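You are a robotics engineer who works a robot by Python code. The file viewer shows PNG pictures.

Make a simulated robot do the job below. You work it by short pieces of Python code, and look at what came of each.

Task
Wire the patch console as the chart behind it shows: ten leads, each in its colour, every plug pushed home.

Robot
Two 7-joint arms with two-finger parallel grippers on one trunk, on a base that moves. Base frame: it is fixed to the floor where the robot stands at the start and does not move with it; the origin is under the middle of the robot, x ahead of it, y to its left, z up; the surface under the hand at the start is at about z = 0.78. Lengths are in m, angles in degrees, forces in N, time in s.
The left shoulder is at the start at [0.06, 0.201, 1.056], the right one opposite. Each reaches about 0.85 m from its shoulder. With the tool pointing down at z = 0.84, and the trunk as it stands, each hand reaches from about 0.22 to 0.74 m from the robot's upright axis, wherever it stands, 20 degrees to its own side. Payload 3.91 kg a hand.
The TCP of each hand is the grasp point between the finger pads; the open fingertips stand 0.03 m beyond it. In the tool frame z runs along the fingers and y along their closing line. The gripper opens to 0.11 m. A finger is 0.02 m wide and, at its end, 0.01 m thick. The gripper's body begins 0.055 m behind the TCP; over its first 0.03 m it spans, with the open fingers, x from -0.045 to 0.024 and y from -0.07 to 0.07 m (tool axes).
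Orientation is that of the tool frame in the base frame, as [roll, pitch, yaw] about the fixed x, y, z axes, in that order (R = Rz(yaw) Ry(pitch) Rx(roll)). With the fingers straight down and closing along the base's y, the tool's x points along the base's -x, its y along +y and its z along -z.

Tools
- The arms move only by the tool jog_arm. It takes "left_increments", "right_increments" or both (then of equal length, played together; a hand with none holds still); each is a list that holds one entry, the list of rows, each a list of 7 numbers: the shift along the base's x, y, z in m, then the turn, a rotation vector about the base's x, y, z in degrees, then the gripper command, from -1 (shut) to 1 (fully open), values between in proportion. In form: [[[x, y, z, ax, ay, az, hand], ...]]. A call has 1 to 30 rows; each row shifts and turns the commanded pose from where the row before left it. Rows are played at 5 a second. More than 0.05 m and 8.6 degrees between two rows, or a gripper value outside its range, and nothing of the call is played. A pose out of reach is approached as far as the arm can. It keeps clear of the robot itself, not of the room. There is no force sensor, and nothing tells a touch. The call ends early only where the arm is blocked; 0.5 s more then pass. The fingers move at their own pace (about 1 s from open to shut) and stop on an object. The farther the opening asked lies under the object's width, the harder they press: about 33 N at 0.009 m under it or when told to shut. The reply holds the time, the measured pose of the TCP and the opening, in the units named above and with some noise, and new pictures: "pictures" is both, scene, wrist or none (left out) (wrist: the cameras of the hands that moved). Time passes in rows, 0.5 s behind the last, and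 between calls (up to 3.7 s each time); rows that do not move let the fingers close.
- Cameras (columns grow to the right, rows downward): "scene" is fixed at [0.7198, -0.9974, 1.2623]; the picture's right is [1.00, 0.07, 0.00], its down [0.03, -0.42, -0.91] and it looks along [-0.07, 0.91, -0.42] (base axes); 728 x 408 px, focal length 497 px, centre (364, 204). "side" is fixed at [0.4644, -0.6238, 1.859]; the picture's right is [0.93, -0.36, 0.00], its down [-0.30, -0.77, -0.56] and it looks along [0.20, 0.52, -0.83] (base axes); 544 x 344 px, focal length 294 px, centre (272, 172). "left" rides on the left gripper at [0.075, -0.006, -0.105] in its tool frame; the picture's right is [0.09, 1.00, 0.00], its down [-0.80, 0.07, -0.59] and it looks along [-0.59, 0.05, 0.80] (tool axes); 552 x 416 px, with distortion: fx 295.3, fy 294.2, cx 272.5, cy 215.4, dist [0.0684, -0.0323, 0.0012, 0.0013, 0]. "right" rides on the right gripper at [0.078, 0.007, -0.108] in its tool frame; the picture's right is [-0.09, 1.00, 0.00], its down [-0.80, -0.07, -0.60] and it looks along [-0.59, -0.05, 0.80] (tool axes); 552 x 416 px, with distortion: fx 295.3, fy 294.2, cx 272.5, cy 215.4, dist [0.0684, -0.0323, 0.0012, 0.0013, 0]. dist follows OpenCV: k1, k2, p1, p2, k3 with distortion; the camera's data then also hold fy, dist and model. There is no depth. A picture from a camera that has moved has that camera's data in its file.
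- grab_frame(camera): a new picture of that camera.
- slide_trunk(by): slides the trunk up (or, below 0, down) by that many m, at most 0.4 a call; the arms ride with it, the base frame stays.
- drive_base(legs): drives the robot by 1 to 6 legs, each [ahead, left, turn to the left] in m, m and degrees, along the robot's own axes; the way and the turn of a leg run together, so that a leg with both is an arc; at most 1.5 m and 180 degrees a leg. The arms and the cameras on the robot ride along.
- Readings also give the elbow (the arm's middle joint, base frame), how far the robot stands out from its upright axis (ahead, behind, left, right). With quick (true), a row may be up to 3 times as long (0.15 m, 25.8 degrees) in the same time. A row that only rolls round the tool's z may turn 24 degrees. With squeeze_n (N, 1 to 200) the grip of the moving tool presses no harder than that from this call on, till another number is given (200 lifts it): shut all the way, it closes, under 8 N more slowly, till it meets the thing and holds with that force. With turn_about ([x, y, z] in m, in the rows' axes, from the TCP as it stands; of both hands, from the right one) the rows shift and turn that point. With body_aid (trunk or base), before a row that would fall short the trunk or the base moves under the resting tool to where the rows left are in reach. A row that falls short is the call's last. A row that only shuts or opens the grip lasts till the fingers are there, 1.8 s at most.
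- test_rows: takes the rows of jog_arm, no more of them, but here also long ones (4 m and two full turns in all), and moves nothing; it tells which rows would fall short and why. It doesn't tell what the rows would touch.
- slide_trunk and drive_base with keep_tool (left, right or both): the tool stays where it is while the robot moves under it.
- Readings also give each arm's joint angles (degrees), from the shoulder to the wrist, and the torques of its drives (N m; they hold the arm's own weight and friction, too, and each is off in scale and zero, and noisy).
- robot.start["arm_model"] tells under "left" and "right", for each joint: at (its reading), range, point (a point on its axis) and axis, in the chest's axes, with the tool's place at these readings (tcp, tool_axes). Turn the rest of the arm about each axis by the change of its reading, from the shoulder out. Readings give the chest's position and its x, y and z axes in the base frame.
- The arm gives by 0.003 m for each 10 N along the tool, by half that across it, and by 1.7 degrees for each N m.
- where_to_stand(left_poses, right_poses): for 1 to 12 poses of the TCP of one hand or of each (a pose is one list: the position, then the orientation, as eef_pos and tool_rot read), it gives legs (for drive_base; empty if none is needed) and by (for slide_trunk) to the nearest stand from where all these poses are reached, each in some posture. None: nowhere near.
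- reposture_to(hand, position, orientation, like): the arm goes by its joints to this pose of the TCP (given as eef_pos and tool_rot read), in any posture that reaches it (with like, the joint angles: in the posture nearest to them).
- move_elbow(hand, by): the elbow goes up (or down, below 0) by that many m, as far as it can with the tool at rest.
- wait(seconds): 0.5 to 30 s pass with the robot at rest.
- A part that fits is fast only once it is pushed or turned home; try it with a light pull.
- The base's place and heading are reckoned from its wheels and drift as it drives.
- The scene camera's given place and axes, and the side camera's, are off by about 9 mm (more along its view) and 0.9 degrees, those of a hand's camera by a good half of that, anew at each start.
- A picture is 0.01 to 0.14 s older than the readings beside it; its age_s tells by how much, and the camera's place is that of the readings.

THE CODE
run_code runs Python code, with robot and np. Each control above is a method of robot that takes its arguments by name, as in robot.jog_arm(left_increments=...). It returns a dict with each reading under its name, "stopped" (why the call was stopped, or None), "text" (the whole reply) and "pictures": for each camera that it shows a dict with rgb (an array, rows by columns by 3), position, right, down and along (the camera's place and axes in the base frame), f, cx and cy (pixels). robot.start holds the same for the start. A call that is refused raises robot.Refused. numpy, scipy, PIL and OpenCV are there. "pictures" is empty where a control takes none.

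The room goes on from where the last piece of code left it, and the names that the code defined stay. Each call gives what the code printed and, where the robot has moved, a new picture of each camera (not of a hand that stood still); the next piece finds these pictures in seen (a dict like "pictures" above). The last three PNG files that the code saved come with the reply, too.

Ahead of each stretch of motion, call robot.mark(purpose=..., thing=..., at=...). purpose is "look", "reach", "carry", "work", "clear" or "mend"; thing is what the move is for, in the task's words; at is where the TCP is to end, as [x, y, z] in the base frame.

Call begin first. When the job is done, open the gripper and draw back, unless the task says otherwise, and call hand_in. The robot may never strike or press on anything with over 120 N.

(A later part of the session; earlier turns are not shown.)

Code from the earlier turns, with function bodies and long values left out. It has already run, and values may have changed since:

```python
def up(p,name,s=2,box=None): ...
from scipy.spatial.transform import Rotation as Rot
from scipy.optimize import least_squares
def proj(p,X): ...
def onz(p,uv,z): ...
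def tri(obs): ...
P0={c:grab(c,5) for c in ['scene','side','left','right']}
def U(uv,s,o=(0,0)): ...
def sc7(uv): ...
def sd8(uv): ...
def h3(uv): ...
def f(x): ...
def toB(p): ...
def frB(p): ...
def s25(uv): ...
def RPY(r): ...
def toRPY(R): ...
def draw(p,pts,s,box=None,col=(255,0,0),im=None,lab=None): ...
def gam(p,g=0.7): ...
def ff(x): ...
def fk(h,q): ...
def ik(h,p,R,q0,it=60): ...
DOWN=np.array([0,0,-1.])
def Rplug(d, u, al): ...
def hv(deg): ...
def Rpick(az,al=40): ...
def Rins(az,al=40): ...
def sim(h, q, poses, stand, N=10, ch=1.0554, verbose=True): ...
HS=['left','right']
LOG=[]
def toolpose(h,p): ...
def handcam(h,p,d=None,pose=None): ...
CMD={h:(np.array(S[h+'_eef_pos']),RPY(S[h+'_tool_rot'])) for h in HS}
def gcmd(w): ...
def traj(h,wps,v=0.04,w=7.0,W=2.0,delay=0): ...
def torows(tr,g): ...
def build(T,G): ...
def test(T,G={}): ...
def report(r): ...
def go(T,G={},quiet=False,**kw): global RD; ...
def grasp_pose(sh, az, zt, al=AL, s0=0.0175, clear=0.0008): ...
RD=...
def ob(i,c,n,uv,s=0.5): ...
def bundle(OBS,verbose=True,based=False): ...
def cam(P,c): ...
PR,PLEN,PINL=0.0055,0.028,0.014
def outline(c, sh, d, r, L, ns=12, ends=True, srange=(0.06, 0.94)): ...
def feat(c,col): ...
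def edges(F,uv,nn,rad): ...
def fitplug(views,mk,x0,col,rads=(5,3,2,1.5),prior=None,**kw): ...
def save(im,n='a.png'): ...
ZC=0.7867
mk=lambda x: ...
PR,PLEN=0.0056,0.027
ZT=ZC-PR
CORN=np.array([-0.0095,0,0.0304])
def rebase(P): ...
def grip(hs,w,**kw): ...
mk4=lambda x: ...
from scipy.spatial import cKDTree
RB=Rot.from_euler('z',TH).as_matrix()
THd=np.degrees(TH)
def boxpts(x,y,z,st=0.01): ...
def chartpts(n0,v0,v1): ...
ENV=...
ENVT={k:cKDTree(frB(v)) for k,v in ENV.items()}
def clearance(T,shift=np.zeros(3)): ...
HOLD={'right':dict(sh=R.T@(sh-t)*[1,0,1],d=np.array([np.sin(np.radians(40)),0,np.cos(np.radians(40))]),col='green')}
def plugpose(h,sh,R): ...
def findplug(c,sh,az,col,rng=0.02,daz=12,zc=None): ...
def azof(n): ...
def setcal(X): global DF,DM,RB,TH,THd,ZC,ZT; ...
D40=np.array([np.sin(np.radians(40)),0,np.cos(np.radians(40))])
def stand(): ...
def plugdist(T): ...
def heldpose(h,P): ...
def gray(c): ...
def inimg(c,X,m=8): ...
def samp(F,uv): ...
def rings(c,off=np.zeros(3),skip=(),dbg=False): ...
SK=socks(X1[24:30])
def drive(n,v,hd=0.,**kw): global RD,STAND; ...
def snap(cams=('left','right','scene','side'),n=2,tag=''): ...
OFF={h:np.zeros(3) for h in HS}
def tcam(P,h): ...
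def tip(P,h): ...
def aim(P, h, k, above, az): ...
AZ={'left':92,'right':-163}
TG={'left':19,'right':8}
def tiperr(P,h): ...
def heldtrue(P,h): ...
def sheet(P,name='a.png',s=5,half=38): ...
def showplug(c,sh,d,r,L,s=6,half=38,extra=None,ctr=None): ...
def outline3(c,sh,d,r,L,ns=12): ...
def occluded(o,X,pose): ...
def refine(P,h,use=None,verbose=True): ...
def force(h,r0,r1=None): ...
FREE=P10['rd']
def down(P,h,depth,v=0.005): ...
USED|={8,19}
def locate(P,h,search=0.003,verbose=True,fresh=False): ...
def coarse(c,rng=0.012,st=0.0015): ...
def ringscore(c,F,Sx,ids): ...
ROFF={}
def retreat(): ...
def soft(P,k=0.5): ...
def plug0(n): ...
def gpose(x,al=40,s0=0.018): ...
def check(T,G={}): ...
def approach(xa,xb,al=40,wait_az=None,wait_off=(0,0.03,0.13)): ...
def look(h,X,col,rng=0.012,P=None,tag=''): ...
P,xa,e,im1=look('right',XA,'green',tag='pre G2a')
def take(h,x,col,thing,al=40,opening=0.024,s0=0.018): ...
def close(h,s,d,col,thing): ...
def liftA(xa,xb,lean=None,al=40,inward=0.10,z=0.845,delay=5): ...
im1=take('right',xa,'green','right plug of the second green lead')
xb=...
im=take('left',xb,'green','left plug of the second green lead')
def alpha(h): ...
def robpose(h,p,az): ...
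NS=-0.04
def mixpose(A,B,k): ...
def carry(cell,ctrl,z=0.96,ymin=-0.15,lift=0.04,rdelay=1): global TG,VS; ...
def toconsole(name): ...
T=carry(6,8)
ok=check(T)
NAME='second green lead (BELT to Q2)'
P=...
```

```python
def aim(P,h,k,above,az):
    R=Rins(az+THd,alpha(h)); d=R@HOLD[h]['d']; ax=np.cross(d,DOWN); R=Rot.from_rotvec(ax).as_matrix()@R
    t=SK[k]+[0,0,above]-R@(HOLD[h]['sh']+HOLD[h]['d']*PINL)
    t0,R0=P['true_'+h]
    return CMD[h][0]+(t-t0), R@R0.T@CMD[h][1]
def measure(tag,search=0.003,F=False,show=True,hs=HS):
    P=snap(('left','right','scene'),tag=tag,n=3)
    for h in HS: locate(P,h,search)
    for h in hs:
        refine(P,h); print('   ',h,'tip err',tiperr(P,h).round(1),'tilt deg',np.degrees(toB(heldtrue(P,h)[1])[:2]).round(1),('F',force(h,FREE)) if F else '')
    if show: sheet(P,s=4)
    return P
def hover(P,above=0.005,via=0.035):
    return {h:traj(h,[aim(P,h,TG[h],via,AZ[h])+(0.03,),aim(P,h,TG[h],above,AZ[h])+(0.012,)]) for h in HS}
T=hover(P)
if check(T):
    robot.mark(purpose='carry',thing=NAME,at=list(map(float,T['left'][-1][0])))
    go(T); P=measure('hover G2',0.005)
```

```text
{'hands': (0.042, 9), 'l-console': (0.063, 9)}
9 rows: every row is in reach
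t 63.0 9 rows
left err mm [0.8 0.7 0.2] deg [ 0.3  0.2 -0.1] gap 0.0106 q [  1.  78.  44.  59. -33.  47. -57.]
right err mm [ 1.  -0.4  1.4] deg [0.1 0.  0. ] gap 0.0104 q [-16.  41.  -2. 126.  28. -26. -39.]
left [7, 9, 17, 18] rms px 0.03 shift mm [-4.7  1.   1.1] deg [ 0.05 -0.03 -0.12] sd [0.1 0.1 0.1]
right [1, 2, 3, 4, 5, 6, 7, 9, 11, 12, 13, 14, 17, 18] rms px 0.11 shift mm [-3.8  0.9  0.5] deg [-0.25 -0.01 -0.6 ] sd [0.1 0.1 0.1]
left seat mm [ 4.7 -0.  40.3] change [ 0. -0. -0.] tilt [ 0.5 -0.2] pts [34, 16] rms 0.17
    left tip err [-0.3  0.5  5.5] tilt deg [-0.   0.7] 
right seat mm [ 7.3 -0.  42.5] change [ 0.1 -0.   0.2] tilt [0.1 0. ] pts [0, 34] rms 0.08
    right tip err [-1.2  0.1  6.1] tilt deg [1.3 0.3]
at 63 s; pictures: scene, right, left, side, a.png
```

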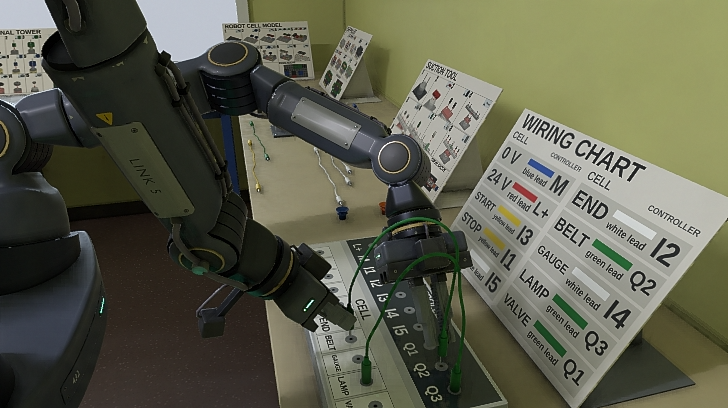

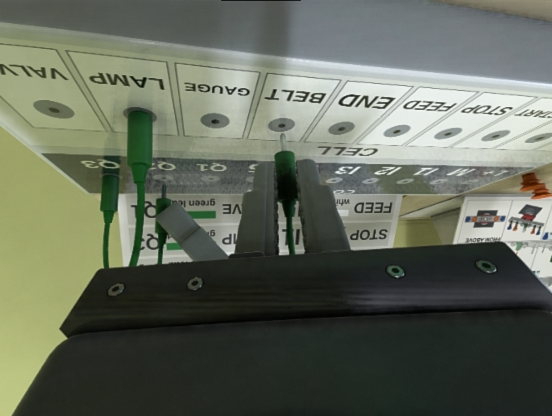

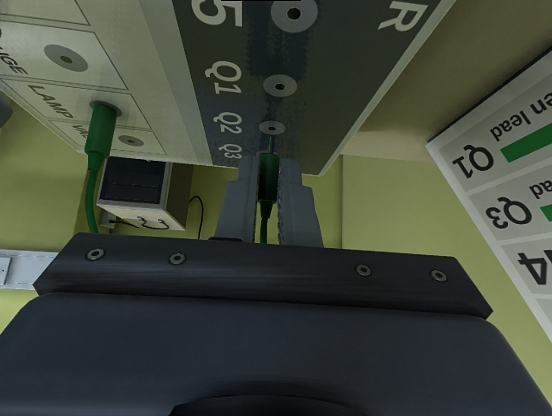

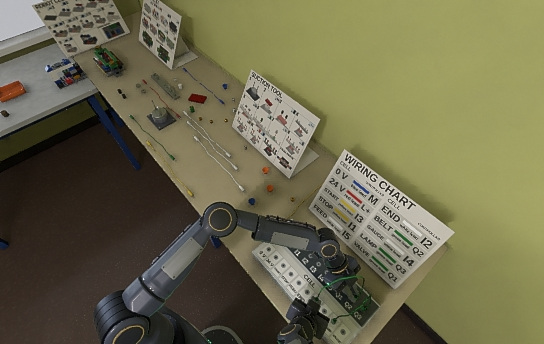

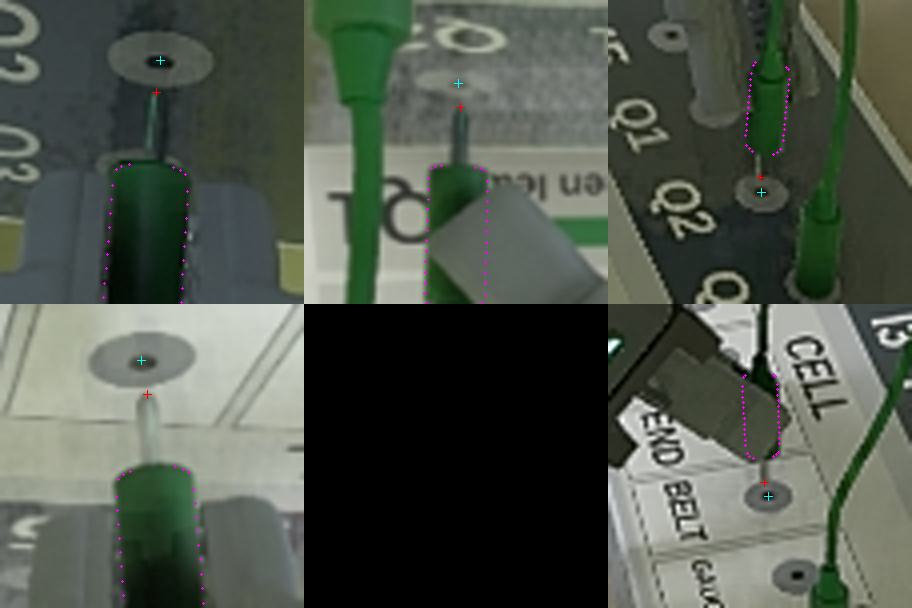

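```python
_refine=refine
def refine(P,h,use=None,verbose=True):
    _refine(P,h,use,verbose); H=HOLD[h]
    if sum('true_'+g in P for g in HS)==2:
        g=HS[1-HS.index(h)]
        if inimg(tcam(P,g),heldtrue(P,h)[0],15)[0]: H['sh0']=H['sh'].copy(); H['d0']=H['d'].copy()
def alpha(h): return HOLD[h].get('al',40.)
HOLD['right']['sh0']=np.array([.0068,-.0001,.043]); HOLD['right']['d0']=Rot.from_rotvec([0,np.radians(1.0),0]).as_matrix()@D40
refine(P,'right'); print(tiperr(P,'right'))
def shift(D,v=0.005):
    return go({h:traj(h,[(CMD[h][0]+[0,0,D[h]],CMD[h][1],v)],W=1) for h in D},quiet=True)
def insert(P,name,hs=HS):
    global FREE
    FREE=P['rd']; T={}
    for h in hs:
        e=tip(P,h)-SK[TG[h]]; p,R=CMD[h]; assert np.hypot(*e[:2])<0.0025
        T[h]=traj(h,[(p-[e[0],e[1],e[2]-0.003],R,0.002),(p-[e[0],e[1],e[2]+0.006],R,0.004)],W=1)
    robot.mark(purpose='work',thing='push home the '+name,at=list(map(float,T[hs[0]][-1][0]-[0,0,0.008])))
    go(T,quiet=True); USED.update(TG[h] for h in hs)
    P=measure('entered '+name,F=True,show=False,hs=hs)
    if any(tiperr(P,h)[2]>-3.0 or np.hypot(*tiperr(P,h)[:2])>1.6 for h in hs): sheet(P,s=5); raise RuntimeError('not entered')
    return press(name,hs)
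def press(name,hs=HS,dep={'left':0.0165,'right':0.0155}):
    shift({h:-dep[h] for h in hs})
    P=measure('home '+name,F=True,show=False,hs=hs)
    if any(tiperr(P,h)[2]>-13.0 for h in hs): sheet(P,s=5); raise RuntimeError('not home')
    robot.mark(purpose='work',thing='light pull on the '+name,at=list(map(float,CMD[hs[0]][0]+[0,0,0.01])))
    shift({h:{'left':0.0120,'right':0.0097}[h] for h in hs})
    P2=measure('pull '+name,F=True,show=True,hs=hs)
    if any(tiperr(P2,h)[2]>min(-12.9,tiperr(P,h)[2]+0.7) for h in hs): raise RuntimeError('came up')
    return P2
P=insert(P,NAME)
```

```text
right seat mm [ 7.1 -0.  43.2] change [0.3 0.1 0.2] tilt [0. 0.] pts [0, 34] rms 0.08
[-0.826   0.1915  5.7507]
left [7, 9, 16, 17] rms px 0.05 shift mm [-6.  -0.2  1.5] deg [ 0.12 -0.06 -0.07] sd [0.1 0.1 0.1]
right [1, 2, 3, 4, 5, 7, 9, 12, 13, 17] rms px 0.07 shift mm [-3.5  0.7  0.5] deg [-0.35  0.04 -0.55] sd [0.1 0.1 0.1]
left seat mm [ 4.9  0.  40. ] change [ 0.2  0.  -0.3] tilt [ 1. -0.] pts [34, 16] rms 0.18
    left tip err [-0.4 -0.1 -3.8] tilt deg [-0.   1.1] ('F', array([ 0.2,  0.5, -2.4]))
right seat mm [ 7.  0. 43.] change [0.2 0.1 0. ] tilt [-0.1 -0.1] pts [0, 34] rms 0.1
    right tip err [ 0.4  0.3 -4.2] tilt deg [0.5 0.3] ('F', array([ 0.9, -0.1, -2.2]))
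left [7, 9, 16, 17] rms px 0.06 shift mm [-4.8  0.4  1.4] deg [ 0.2  -0.07 -0.13] sd [0.1 0.1 0.1]
right [2, 3, 4, 5, 7, 9, 17] rms px 0.08 shift mm [-3.   1.8 -0.7] deg [-0.22 -0.03 -0.54] sd [0.1 0.1 0.1]
left seat mm [ 4.9 -0.2 39.7] change [ 0.1 -0.2 -0.2] tilt [0.6 0.2] pts [34, 16] rms 0.2
    left tip err [ -0.4   0.1 -13.6] tilt deg [-0.1  0.6] ('F', array([  1.8,   3.3, -14.5]))
right seat mm [ 7.2  0.  42.8] change [ 0.4  0.1 -0.2] tilt [ 0.6 -0.2] pts [0, 34] rms 0.13
    right tip err [  0.8   0.3 -13.8] tilt deg [0.8 0.3] ('F', array([  0.2,   0.1, -14.9]))
left [7, 9, 16, 17] rms px 0.04 shift mm [-5.7  0.2  1.5] deg [ 0.17 -0.04 -0.08] sd [0.1 0.1 0.1]
right [2, 3, 4, 5, 7, 9, 13, 17] rms px 0.18 shift mm [-3.4  1.9 -0.3] deg [-0.28  0.04 -0.53] sd [0.1 0.1 0.1]
left seat mm [ 4.7 -0.2 40. ] change [-0.2 -0.   0.3] tilt [-0.4  0. ] pts [34, 15] rms 0.19
    left tip err [ -0.4  -0.1 -13.6] tilt deg [-0.4  1.3] ('F', array([-0.1,  2.4,  4.4]))
right seat mm [ 7.5  0.2 42.1] change [ 0.7  0.3 -0.9] tilt [ 0.2 -0.5] pts [1, 34] rms 0.15
    right tip err [  0.    0.3 -13.5] tilt deg [-0.2  0.4] ('F', array([-3. , -2.2, 10.3]))
at 67 s; pictures: scene, right, left, side, a.png
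```

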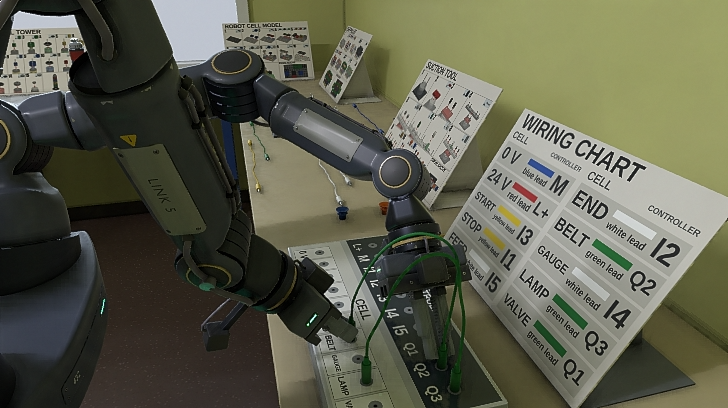

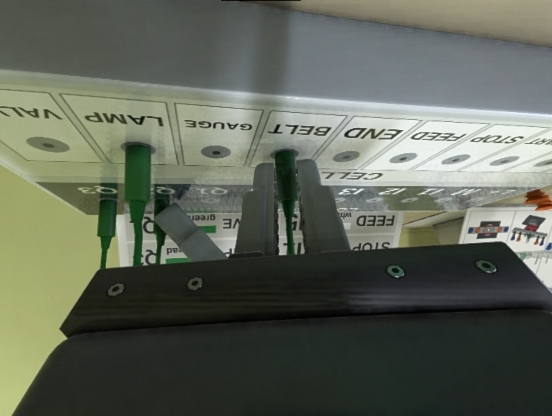

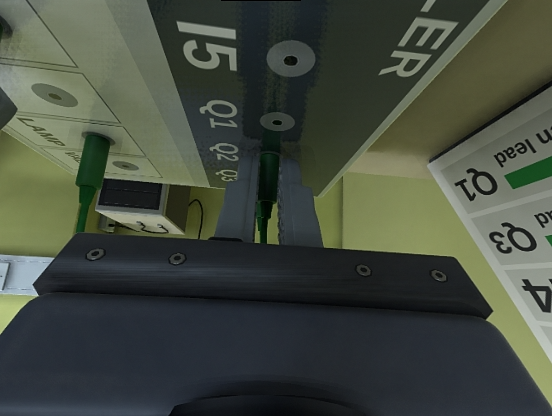

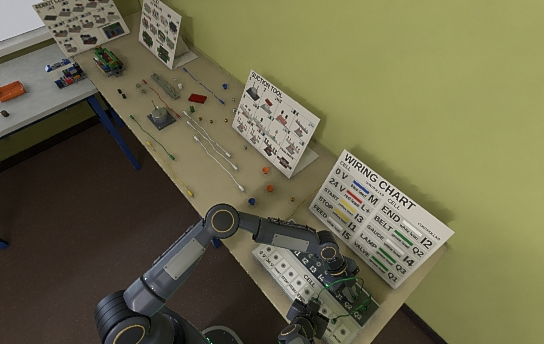

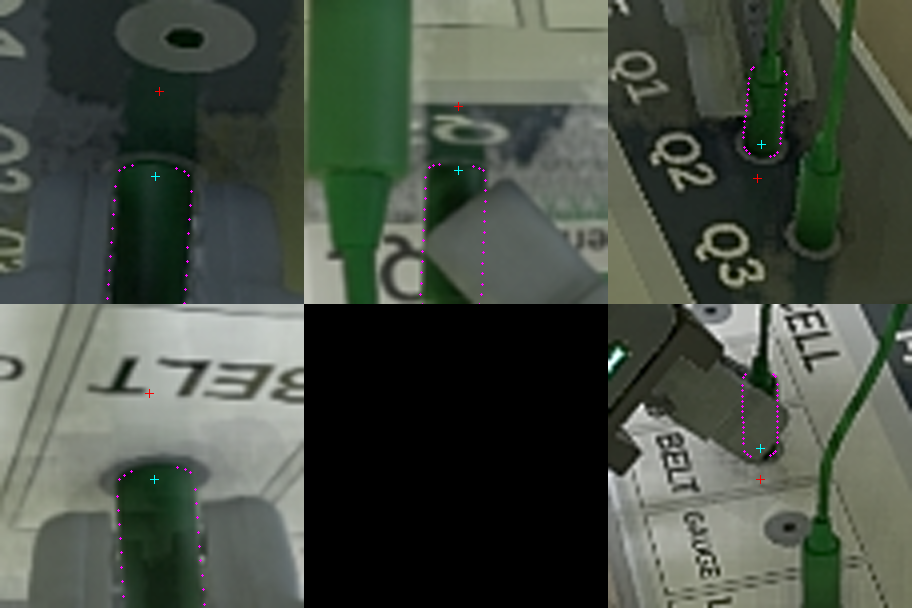

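```python
retreat()
P=snap(tag='done G2',n=2); soft(P)
cL,cS,cD=cam(P0,'left'),cam(P0,'scene'),cam(P0,'side')
print('plate',toB(onz(cL,h3([(1216,233),(1213,423),(1520,155),(1487,363)]),0.787)))
for nm,obs in {'pin1':[(cL,h3((1393,380))),(cD,sd8((380,458)))],'pin2':[(cL,h3((1537,347))),(cD,sd8((338,405)))],'cyltop':[(cL,h3((1397,322))),(cD,sd8((392,508))),(cS,sc7((394,205)))],
  'spacer top':[(cD,sd8((650,455))),(cS,sc7((722,233)))],'barpin1':[(cL,h3((1563,545))),(cS,sc7((641,118)))],'barend':[(cL,h3((1485,513))),(cS,sc7((650,205)))],'white':[(cL,h3((1597,590))),(cD,sd8((560,282)))]}.items():
    X,e=tri(obs); print(nm,toB(X),e)
print('bar far',toB(onz(cD,sd8((350,200)),0.79)),'redblock',toB(onz(cD,sd8([(628,395),(660,352),(775,372),(748,422)]),0.79)),'small',toB(onz(cD,sd8([(268,328),(522,238),(722,551),(810,573),(927,563),(1085,782),(988,400),(991,483),(920,290)]),0.79)))
up(gam(P['scene']),'a.png',3,(290,190,530,408))
```

```text
t 70.2 7 rows
left err mm [ 2.  -0.7 -0.2] deg [ 0. -0.  0.] gap 0.0254 q [ 12.  66.  49.  68. -30.  55. -60.]
right err mm [ 1.  -0.3  0.6] deg [ 0.1 -0.   0. ] gap 0.0258 q [-28.  20. -10. 139.  41. -20. -49.]
plate [[0.4569 0.3893 0.787 ]
 [0.554  0.3896 0.787 ]
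 [0.4587 0.5177 0.787 ]
 [0.5563 0.5211 0.787 ]]
pin1 [0.5072 0.4303 0.8754] [array([-0.2, -0.3]), array([ 0. , -0.1])]
pin2 [0.5077 0.4824 0.8794] [array([0.8, 1.3]), array([-0.1,  0.4])]
cyltop [0.5078 0.4564 0.8194] [array([-1.5,  0.2]), array([-0.2, -0.6]), array([-0.3,  0.5])]
spacer top [0.6539 0.3893 0.8149] [array([-0., -0.]), array([-0., -0.])]
barpin1 [0.6456 0.5468 0.8327] [array([-0.1, -0.2]), array([ 0. , -0.1])]
barend [0.6459 0.5329 0.7912] [array([-0., -0.]), array([ 0., -0.])]
white [0.707  0.5943 0.8016] [array([-0.6, -0.5]), array([-0. , -0.2])]
bar far [0.6465 0.7882 0.79  ] redblock [[0.6844 0.4759 0.79  ]
 [0.7235 0.4983 0.79  ]
 [0.7701 0.4291 0.79  ]
 [0.7292 0.4001 0.79  ]] small [[0.537  0.7002 0.79  ]
 [0.7164 0.6672 0.79  ]
 [0.6506 0.3113 0.79  ]
 [0.681  0.2581 0.79  ]
 [0.7406 0.2161 0.79  ]
 [0.7042 0.0103 0.79  ]
 [0.8596 0.3109 0.79  ]
 [0.8137 0.2466 0.79  ]
 [0.8921 0.4321 0.79  ]]
at 70 s; pictures: scene, right, left, side, a.png
```

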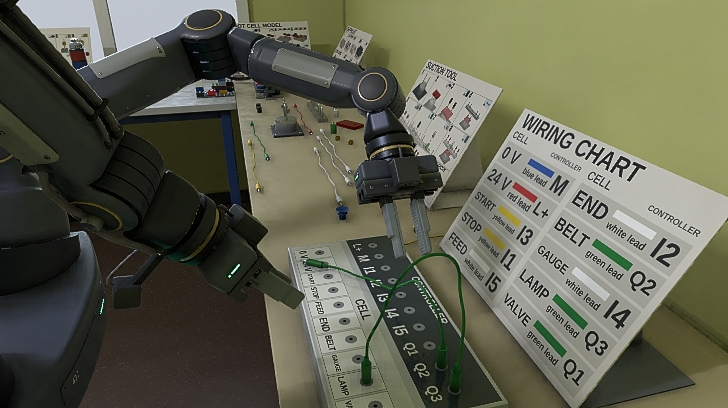

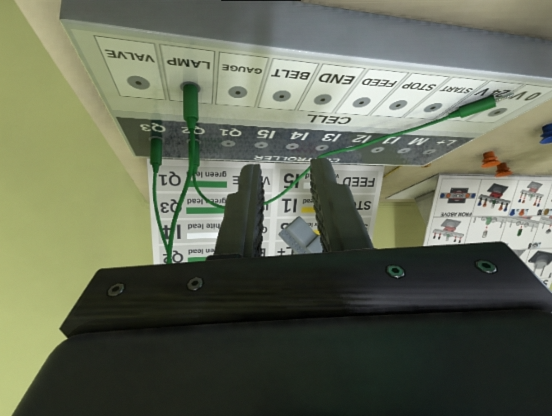

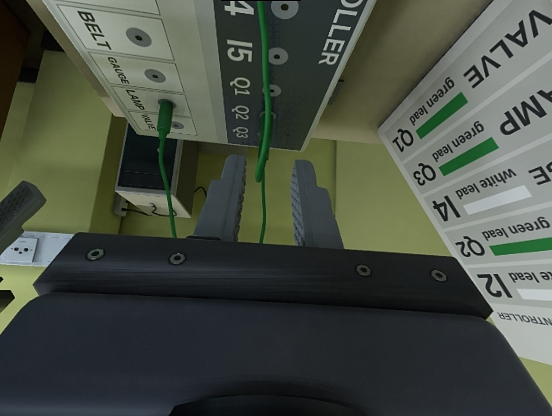

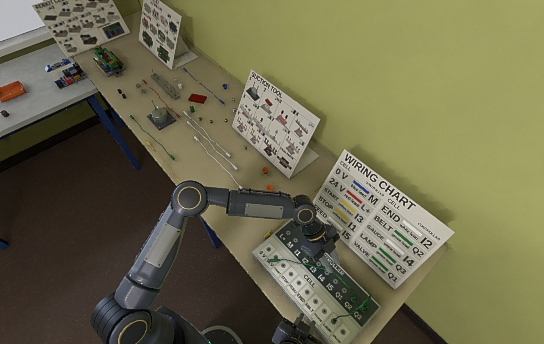

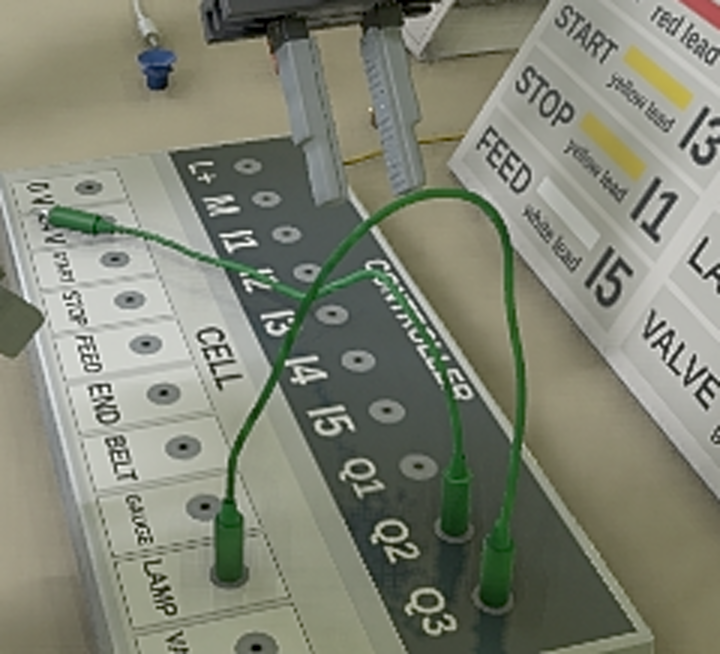

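```python
PM=P
Pp=[q for q in LOG if q['tag'].startswith('pull second')][-1]
cS=cam(Pp,'scene'); t,R=Pp['true_left']
pts=np.array([[x,y,z] for x in(-.024,.024) for y in (-.066,.066) for z in (-.055,-.11)])@R.T+t
print(toB(pts)-toB(SK[18]))
save([draw(gam(cS,.6),proj(cS,pts),6,(320,190,490,370),lab=range(8))],'a.png')
save([draw(gam(PM['right'],.8),[],3,(130,60,530,280))],'b.png')
save([draw(gam(PM['side'],.7),[],9,(260,225,390,335))],'c.png')
```

```text
[[-0.067   0.0363  0.092 ]
 [-0.068   0.0715  0.1341]
 [ 0.0649  0.0408  0.0914]
 [ 0.0639  0.0761  0.1335]
 [-0.0684  0.073   0.0612]
 [-0.0694  0.1083  0.1033]
 [ 0.0635  0.0776  0.0606]
 [ 0.0625  0.1129  0.1027]]
at 70 s; pictures: a.png, b.png, c.png
```

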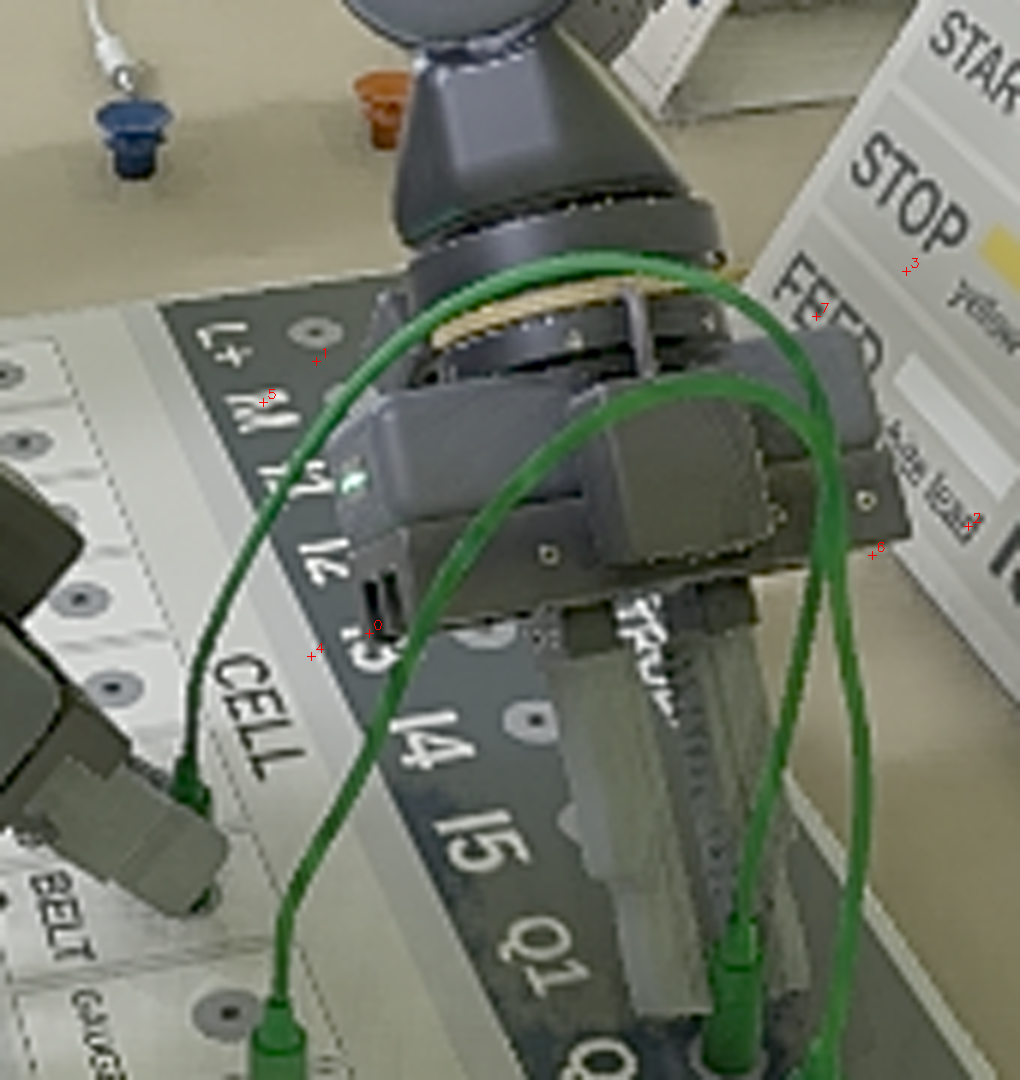

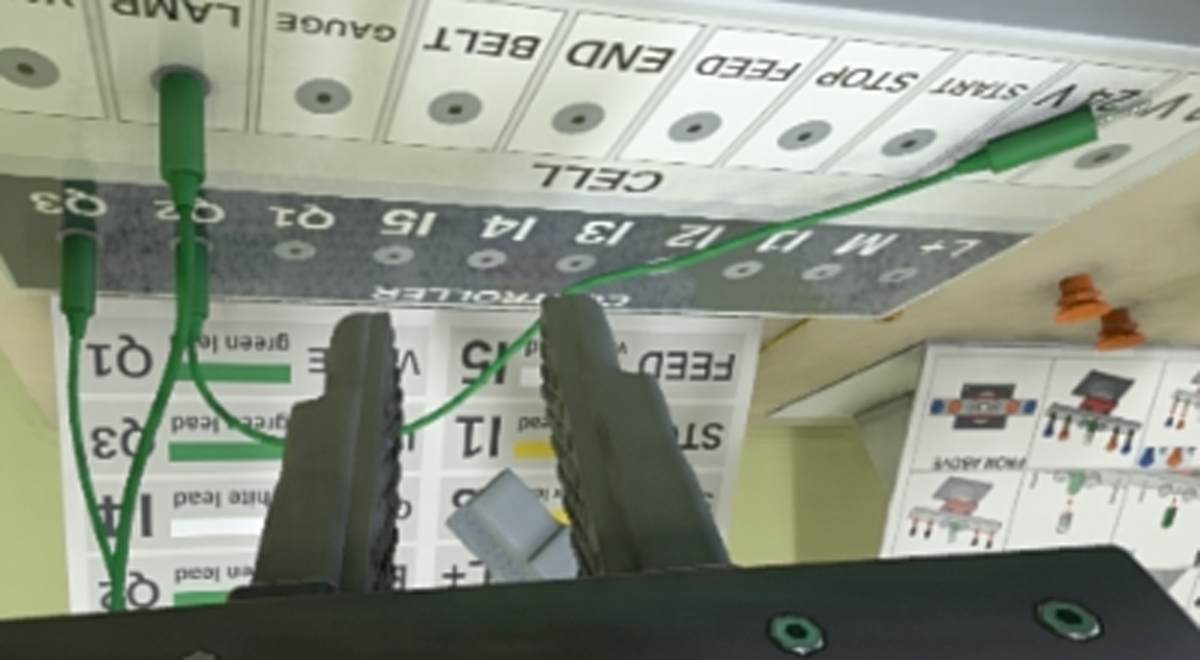

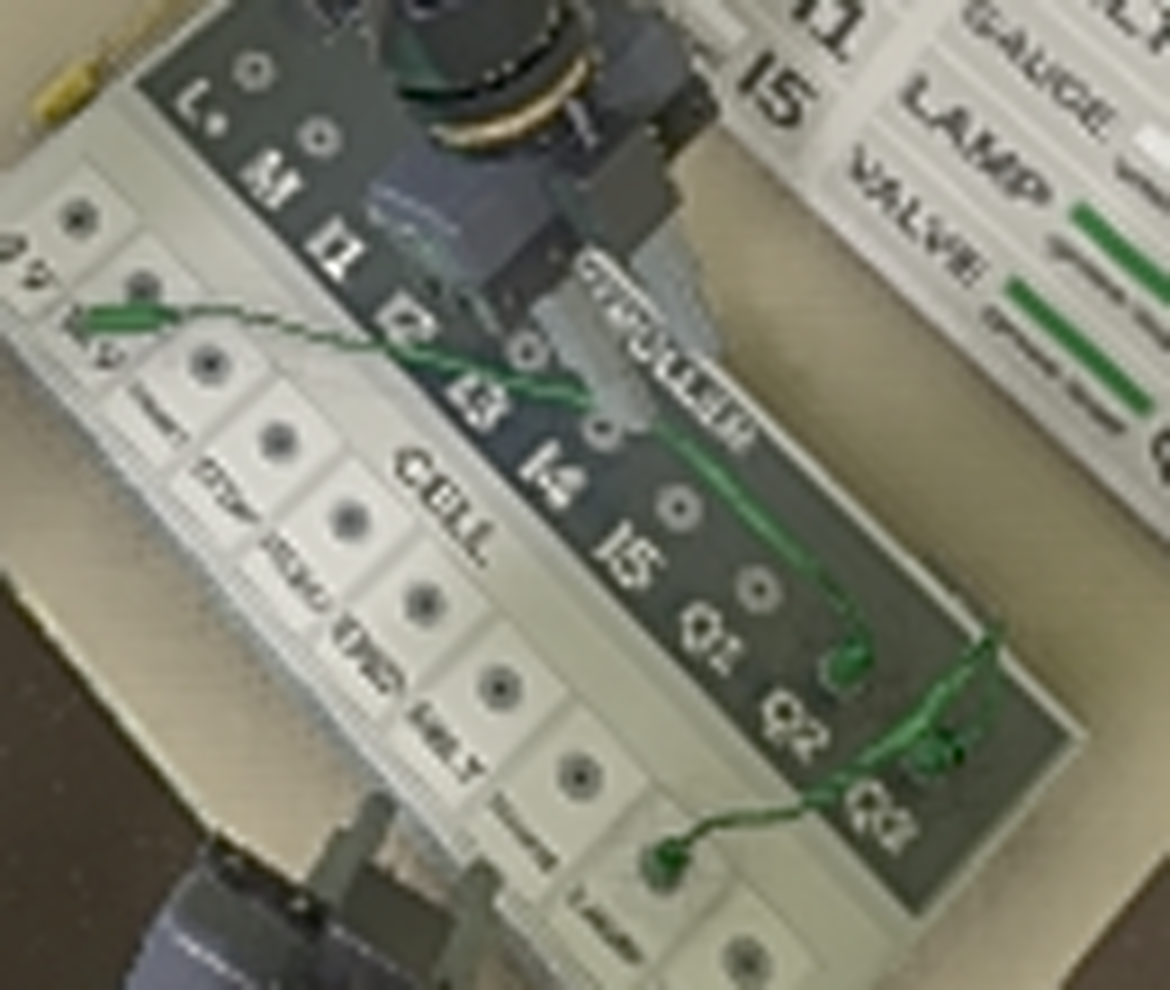

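```python
USED.discard(6)
def addenv(k,P): ENV[k]=P; ENVT[k]=cKDTree(frB(P))
addenv('toolbase',np.r_[boxpts((.468,.548),(.416,.496),(.781,.82)),boxpts((.503,.512),(.426,.487),(.82,.88),.005)])
addenv('bar',np.r_[boxpts((.63,.662),(.53,.79),(.781,.792)),boxpts((.642,.65),(.543,.552),(.79,.835),.005),boxpts((.642,.65),(.74,.78),(.79,.835),.005),boxpts((.642,.65),(.57,.6),(.79,.835),.005)])
addenv('spacer',boxpts((.645,.663),(.38,.398),(.781,.82),.005))
addenv('small',np.r_[boxpts((.697,.717),(.584,.604),(.781,.805)),boxpts((.706,.726),(.657,.677),(.781,.805)),boxpts((.527,.547),(.69,.71),(.781,.815)),boxpts((.878,.906),(.418,.446),(.781,.804))])
for h in HS: locate(PM,h,0.005)
V=[tcam(PM,'right'),cam(PM,'scene'),cam(PM,'side')]
sh,e1=tri([(V[0],U((1093,122),3,(130,60))),(V[1],U((55,214),3,(290,190))),(V[2],U((88,320),9,(260,225)))])
bk,e2=tri([(V[0],U((995,155),3,(130,60))),(V[1],U((100,225),3,(290,190))),(V[2],U((155,320),9,(260,225)))])
print(toB(sh),toB(bk),np.linalg.norm(sh-bk),e1,e2)
def dirv(az,el): return hv(az)*np.cos(np.radians(el))+np.array([0,0,np.sin(np.radians(el))])
mk5=lambda x:(x[:3],dirv(x[3],x[4]),PR,PLEN)
d=(sh-bk)/np.linalg.norm(sh-bk)
x5,e,M=fitplug(V[:2],mk5,np.r_[sh,np.degrees(np.arctan2(d[1],d[0])),np.degrees(np.arcsin(d[2]))],'green',rads=(3,2,1.5)); print(toB(x5[:3]),x5[3]-THd,x5[4],e,'panel',SK[0,2])
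save([showplug(c,*mk5(x5),s=6,half=30) for c in V])
```

```text
left [6, 7, 16, 17] rms px 0.01 shift mm [-5.8 -0.8  2.4] deg [ 0.16 -0.04 -0.05] sd [0.3 0.3 0.2]
right [0, 2, 3, 4, 5, 6, 7, 9, 10, 11, 12, 14, 15, 16, 17] rms px 0.09 shift mm [-3.   1.  -0.6] deg [-0.25  0.01 -0.57] sd [0.2 0.1 0.2]
[ 0.4326 -0.4751  0.8322] [ 0.4531 -0.4917  0.8318] 0.026344407057483126 [array([-0.5,  0.4]), array([-0.2,  0.1]), array([-0.1, -0. ])] [array([-1.5,  0.2]), array([-1.1,  0.1]), array([ 0.1, -0.3])]
[ 0.4333 -0.4738  0.8314] 137.28345521045205 -2.9089934017536283 0.19454935321859718 panel 0.8260735298496117
at 70 s; pictures: a.png
```

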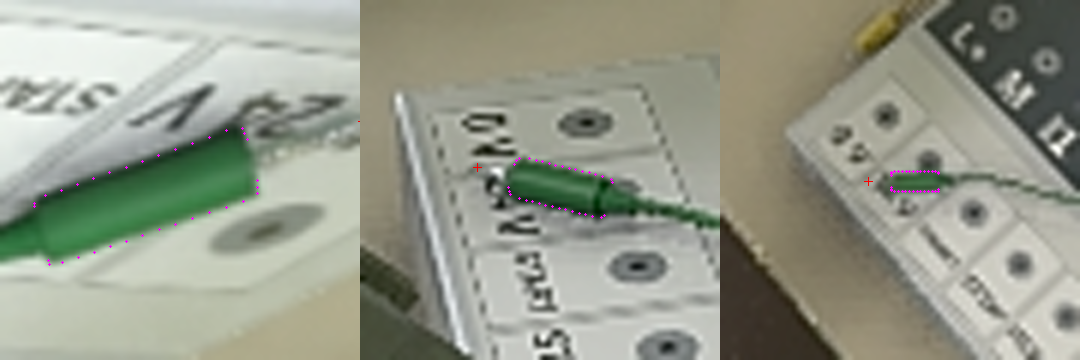

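```python
ZC0,ZT0=ZC,ZT
xm=np.r_[x5[:2]-OFF['left'][:2],x5[3]]
ZT=SK[0,2]-0.0012; ZC=ZT+PR      # panel height as the left arm reads it
gp,gR=gpose(xm)
T={'left':traj('left',[(gp+[0,0,0.05],gR)],w=7.5)}
print(check(T)); print(check({'left':traj('left',[(gp+[0,0,0.05],gR),(gp,gR)],w=7.5)}))
o,hd=stand(); stB=tuple(toB(o)[:2])+(hd-THd,)
q=sim('left',RD['left_joint angles'],[(toB(gp)+[0,0,.05],RB.T@gR),(toB(gp),RB.T@gR),((0.44,-0.65,0.88),Rins(125))],stB)
```

```text
{'hands': (0.113, 11)}
16 rows: every row is in reach
True
{'hands': (0.113, 11), 'l-console': (0.034, 17)}
17 rows: every row is in reach
True
left [ 0.465 -0.497  0.902] [-15.  76.   7.  47. -39. 115. -12.] step 8 err 0.0006 min j6 58 elbow [ 0.34 -0.46  1.16]
left [ 0.465 -0.497  0.852] [-14.  82.   7.  45. -39. 111. -11.] step 1 err 0.0 min j6 111 elbow [ 0.34 -0.46  1.13]
left [ 0.44 -0.65  0.88] [-19.  48.   1. 110. -55.  -6.  15.] step 19 err 0.0001 min j6 6 elbow [ 0.26 -0.4   1.3 ]
at 70 s; pictures: scene, side
```

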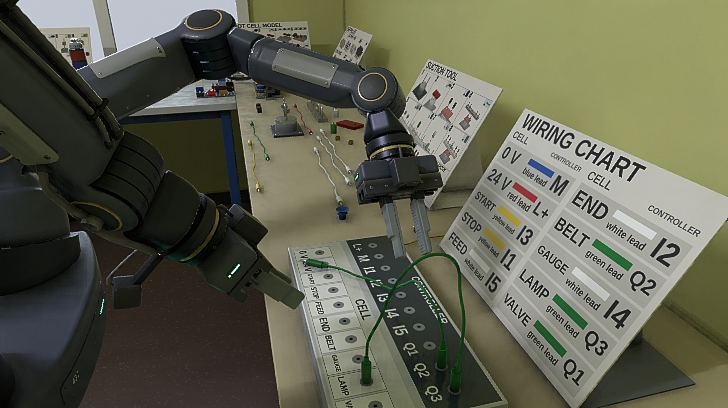

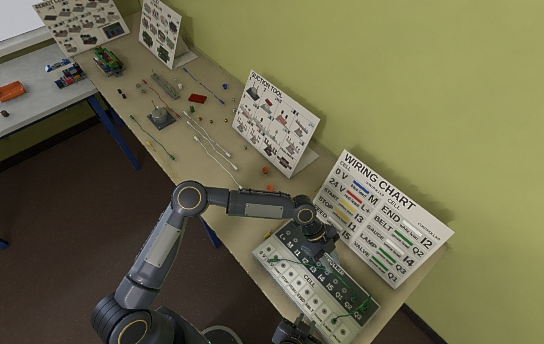

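```python
gp,gR=gpose(xm,45,0.0185)
T={'left':traj('left',[(gp+[0,0,0.04],gR)],w=7.5)}
robot.mark(purpose='mend',thing='loose BELT plug of the second green lead',at=list(map(float,gp)))
go(T)
P=snap(tag='pre mend'); soft(P)
for h in HS: locate(P,h,0.006)
ZT=SK[0,2]-OFF['left'][2]; ZC=ZT+PR; print(ZT)
P,xm,e,im=look('left',xm,'green',P=P); save([im])
```

```text
t 74.3 15 rows
left err mm [ 0.6 -0.5  1.3] deg [-0.1 -0.1 -0.3] gap 0.0254 q [-13.  73.  11.  53. -40. 109.  -9.]
right err mm [ 0.5 -0.6 -0.3] deg [-0.1 -0.1 -0.1] gap 0.0258 q [-28.  20. -10. 139.  41. -20. -48.]
left no sockets
right [0, 2, 3, 4, 5, 6, 7, 9, 10, 11, 12, 14, 15, 16, 17] rms px 0.08 shift mm [-3.1  1.  -0.6] deg [-0.24 -0.01 -0.55] sd [0.2 0.1 0.2]
0.8236876762268083
left plug [  0.5681  -0.3016 162.0355   0.0059   0.0267] rms 0.05 moved mm [-3.9 -0.6]
at 74 s; pictures: scene, left, side, a.png
```

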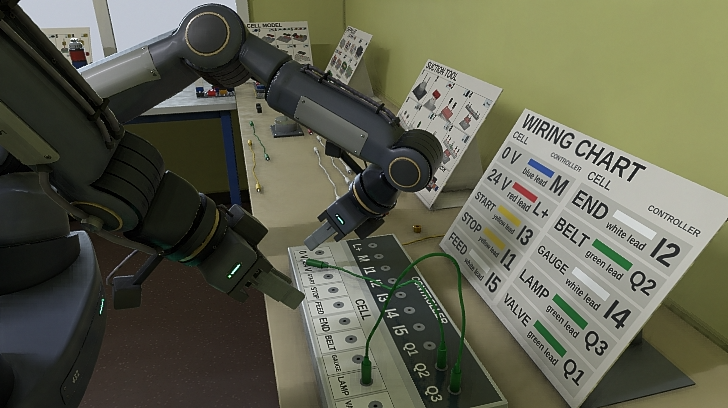

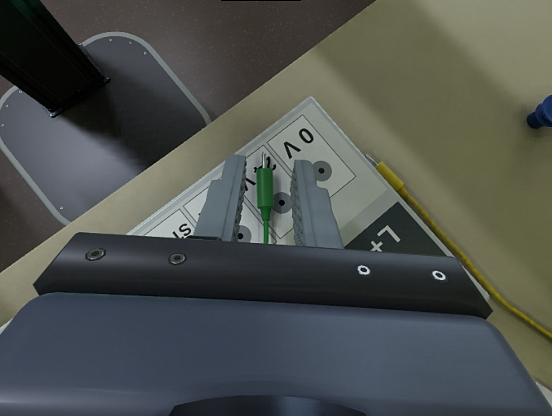

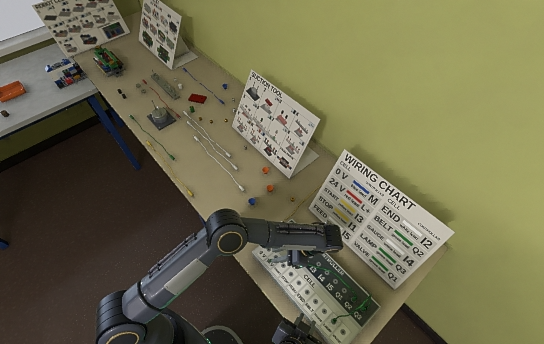

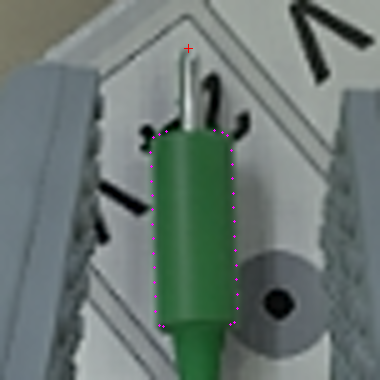

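```python
c=cam(P,'left'); G=gray(c)
def dot(G,uv,r=4):
    x,y=np.round(uv).astype(int); w=G[y-r:y+r+1,x-r:x+r+1]; m=np.clip(np.percentile(w,70)*0.8-w,0,None); Y,X=np.mgrid[y-r:y+r+1,x-r:x+r+1]
    return np.array([(m*X).sum(),(m*Y).sum()])/m.sum()
uv=np.array([dot(G,u) for u in [(321,171),(281,203),(240,236)]]); print(uv)
s=least_squares(lambda x:(proj(c,SK[:3]-x)-uv).ravel(),np.zeros(3)); print(toB(s.x)*1e3,s.fun)
ZT=SK[0,2]-np.clip(s.x[2],-0.001,0.003); ZC=ZT+PR; print(ZT)
P,xm,e,im=look('left',xm,'green',0.005,P=P)
_mark=robot.mark
def take(h,x,col,thing,al=40,opening=0.024,s0=0.018,purpose='reach'):
    gp,gR=gpose(x,al,s0)
    robot.mark(purpose=purpose,thing=thing,at=list(map(float,gp)))
    go({h:traj(h,[(gp+[0,0,0.012],gR,0.02),(gp,gR,0.008)])},{h:gcmd(opening)},quiet=True)
    P=snap((h,),tag='at '+thing); t,R=toolpose(h,P[h]); c=cam(P,h); y,e=findplug(c,x,x[2],col,0.006,4)
    s=R.T@(np.r_[y[:2],ZC]-t); d=np.array([np.sin(np.radians(al)),0,np.cos(np.radians(al))]); u=np.array([d[2],0,-d[0]])
    sa,ha=(s-CORN)@d,(s-CORN)@u
    print(h,'before closing: ahead of corner %.1f, above corner %.1f, side %.1f mm, daz %.1f, size %.1f x %.1f, rms %.2f'%(sa*1e3,ha*1e3,s[1]*1e3,y[2]-x[2],y[3]*1e3,y[4]*1e3,e))
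    global LASTFIT; LASTFIT=(P,y,s,d)
    if not(s0-0.003<sa<0.0215 and ha>0.0032 and abs(s[1])<0.0045 and e<0.35):
        save([showplug(c,np.r_[y[:2],ZC],hv(y[2]),y[3],y[4],s=6,half=50)]); raise RuntimeError('check the grasp')
    im=close(h,s,d,col,thing); HOLD[h]['al']=al; return im
im=take('left',xm,'green','loose BELT plug of the second green lead',al=45,s0=0.0188,purpose='mend'); save([im])
ZC,ZT=ZC0,ZT0
```

```text
[[320.9297 170.2687]
 [281.0636 202.2991]
 [239.2279 235.6955]]
[-4.1077 -0.6483 -0.8407] [ 0.0147 -0.0037 -0.058  -0.0298  0.0424  0.0327]
0.8269142215439447
left plug [  0.569   -0.302  162.0437   0.0058   0.0264] rms 0.06 moved mm [ 0.7 -0.7]
left before closing: ahead of corner 17.1, above corner 5.7, side 0.8 mm, daz -0.1, size 5.7 x 27.2, rms 0.09
gap 0.0108
left seat mm [ 6.5 -0.1 38.6] change [-0.1 -0.1  0.2] tilt [-0.   0.1] pts [34] rms 0.13
at 77 s; pictures: scene, left, side, a.png
```

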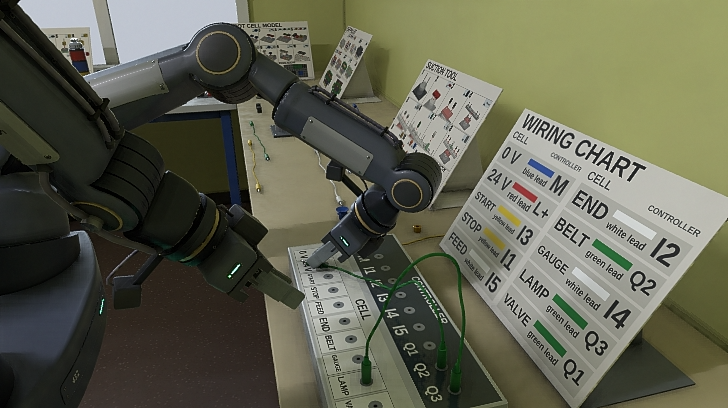

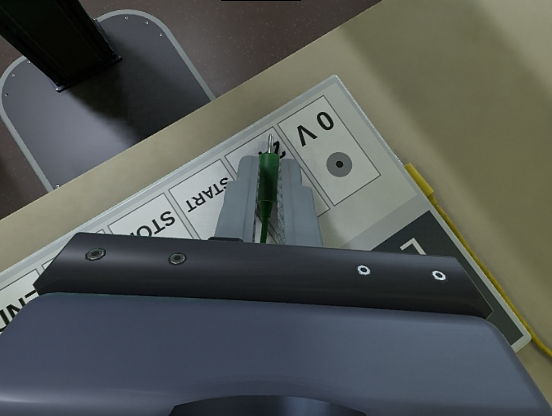

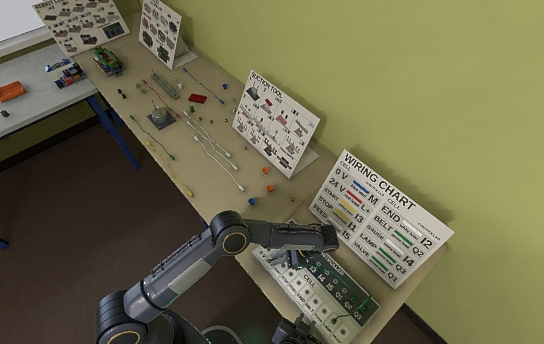

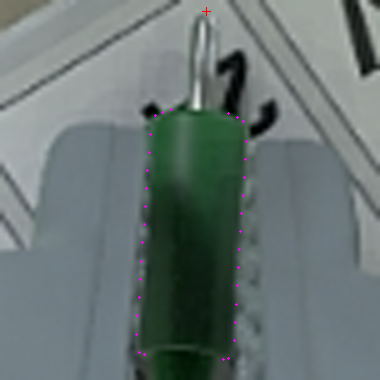

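```python
AZ0=dict(AZ); AZ['left']=118; TG={'left':6,'right':6}
OFF['left']=s.x.copy(); ROFF['left']=np.zeros(3)
P=LOG[-1]; t,R=toolpose('left',P['left']); P['true_left']=(t+OFF['left']+[0,0,0.001],R)
p0,R0=CMD['left']; B=aim(P,'left',6,0.012,AZ['left']); A=(p0+[0,0,0.035]-R0@HOLD['left']['d']*0.02,R0)
M=mixpose(A,B,0.75); M=(M[0]+[0,0,0.03],M[1])
T={'left':traj('left',[A+(0.02,),M,B+(0.015,)],w=7.5,W=3)}
if check(T):
    robot.mark(purpose='mend',thing='loose plug of the second green lead, back to BELT',at=list(map(float,B[0])))
    go(T)
    P=snap(tag='hover mend',n=3); locate(P,'left',0.008,fresh=True); locate(P,'right'); refine(P,'left'); print(tiperr(P,'left'))
    HOLDR=HOLD['right']
    def sheet(P,name='a.png',s=5,half=38,hs=None):
        rows=[]
        for h in hs or HOLDING:
            if 'true_'+h not in P: continue
            sh,d=heldtrue(P,h); ims=[]
            for cn in [h,HS[1-HS.index(h)],'scene']:
                c=cam(P,cn) if cn=='scene' else (tcam(P,cn) if 'true_'+cn in P else None)
                if c is None or not inimg(c,sh)[0]: ims.append(np.zeros((2*half*s,2*half*s,3),np.uint8)); continue
                ims.append(showplug(c,sh,d,PR,PLEN,s=s,half=half,extra=SK[TG[h]][None],ctr=sh+d*.004))
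            rows.append(np.hstack(ims))
        save(np.vstack(rows),name)
    HOLDING=['left']; sheet(P)
```

```text
{'l-console': (0.045, 0), 'hands': (0.011, 17)}
18 rows: every row is in reach
t 80.5 18 rows
left err mm [ 1.2 -0.2  1.1] deg [-0.1  0.1  0.2] gap 0.0108 q [ -2.  51.  19. 108. -50.  -2.  -5.]
right err mm [ 0.1 -0.4 -0.8] deg [-0.1 -0.  -0.1] gap 0.0258 q [-28.  20. -10. 139.  41. -20. -48.]
left [4, 5, 6, 7, 9, 14, 15, 16, 17] rms px 0.17 shift mm [-4.5 -0.7  0.7] deg [ 0.01 -0.11  0.01] sd [0.1 0.1 0.1]
right [0, 1, 2, 3, 4, 5, 6, 7, 9, 12, 16, 17] rms px 0.07 shift mm [-3.   1.  -0.6] deg [-0.23  0.   -0.52] sd [0.2 0.1 0.2]
left seat mm [ 5.7  0.1 39.8] change [-0.9  0.1  1.3] tilt [1.7 0.3] pts [34, 10] rms 0.2
[-0.0043 -1.0745 10.9232]
at 81 s; pictures: scene, left, side, a.png
```

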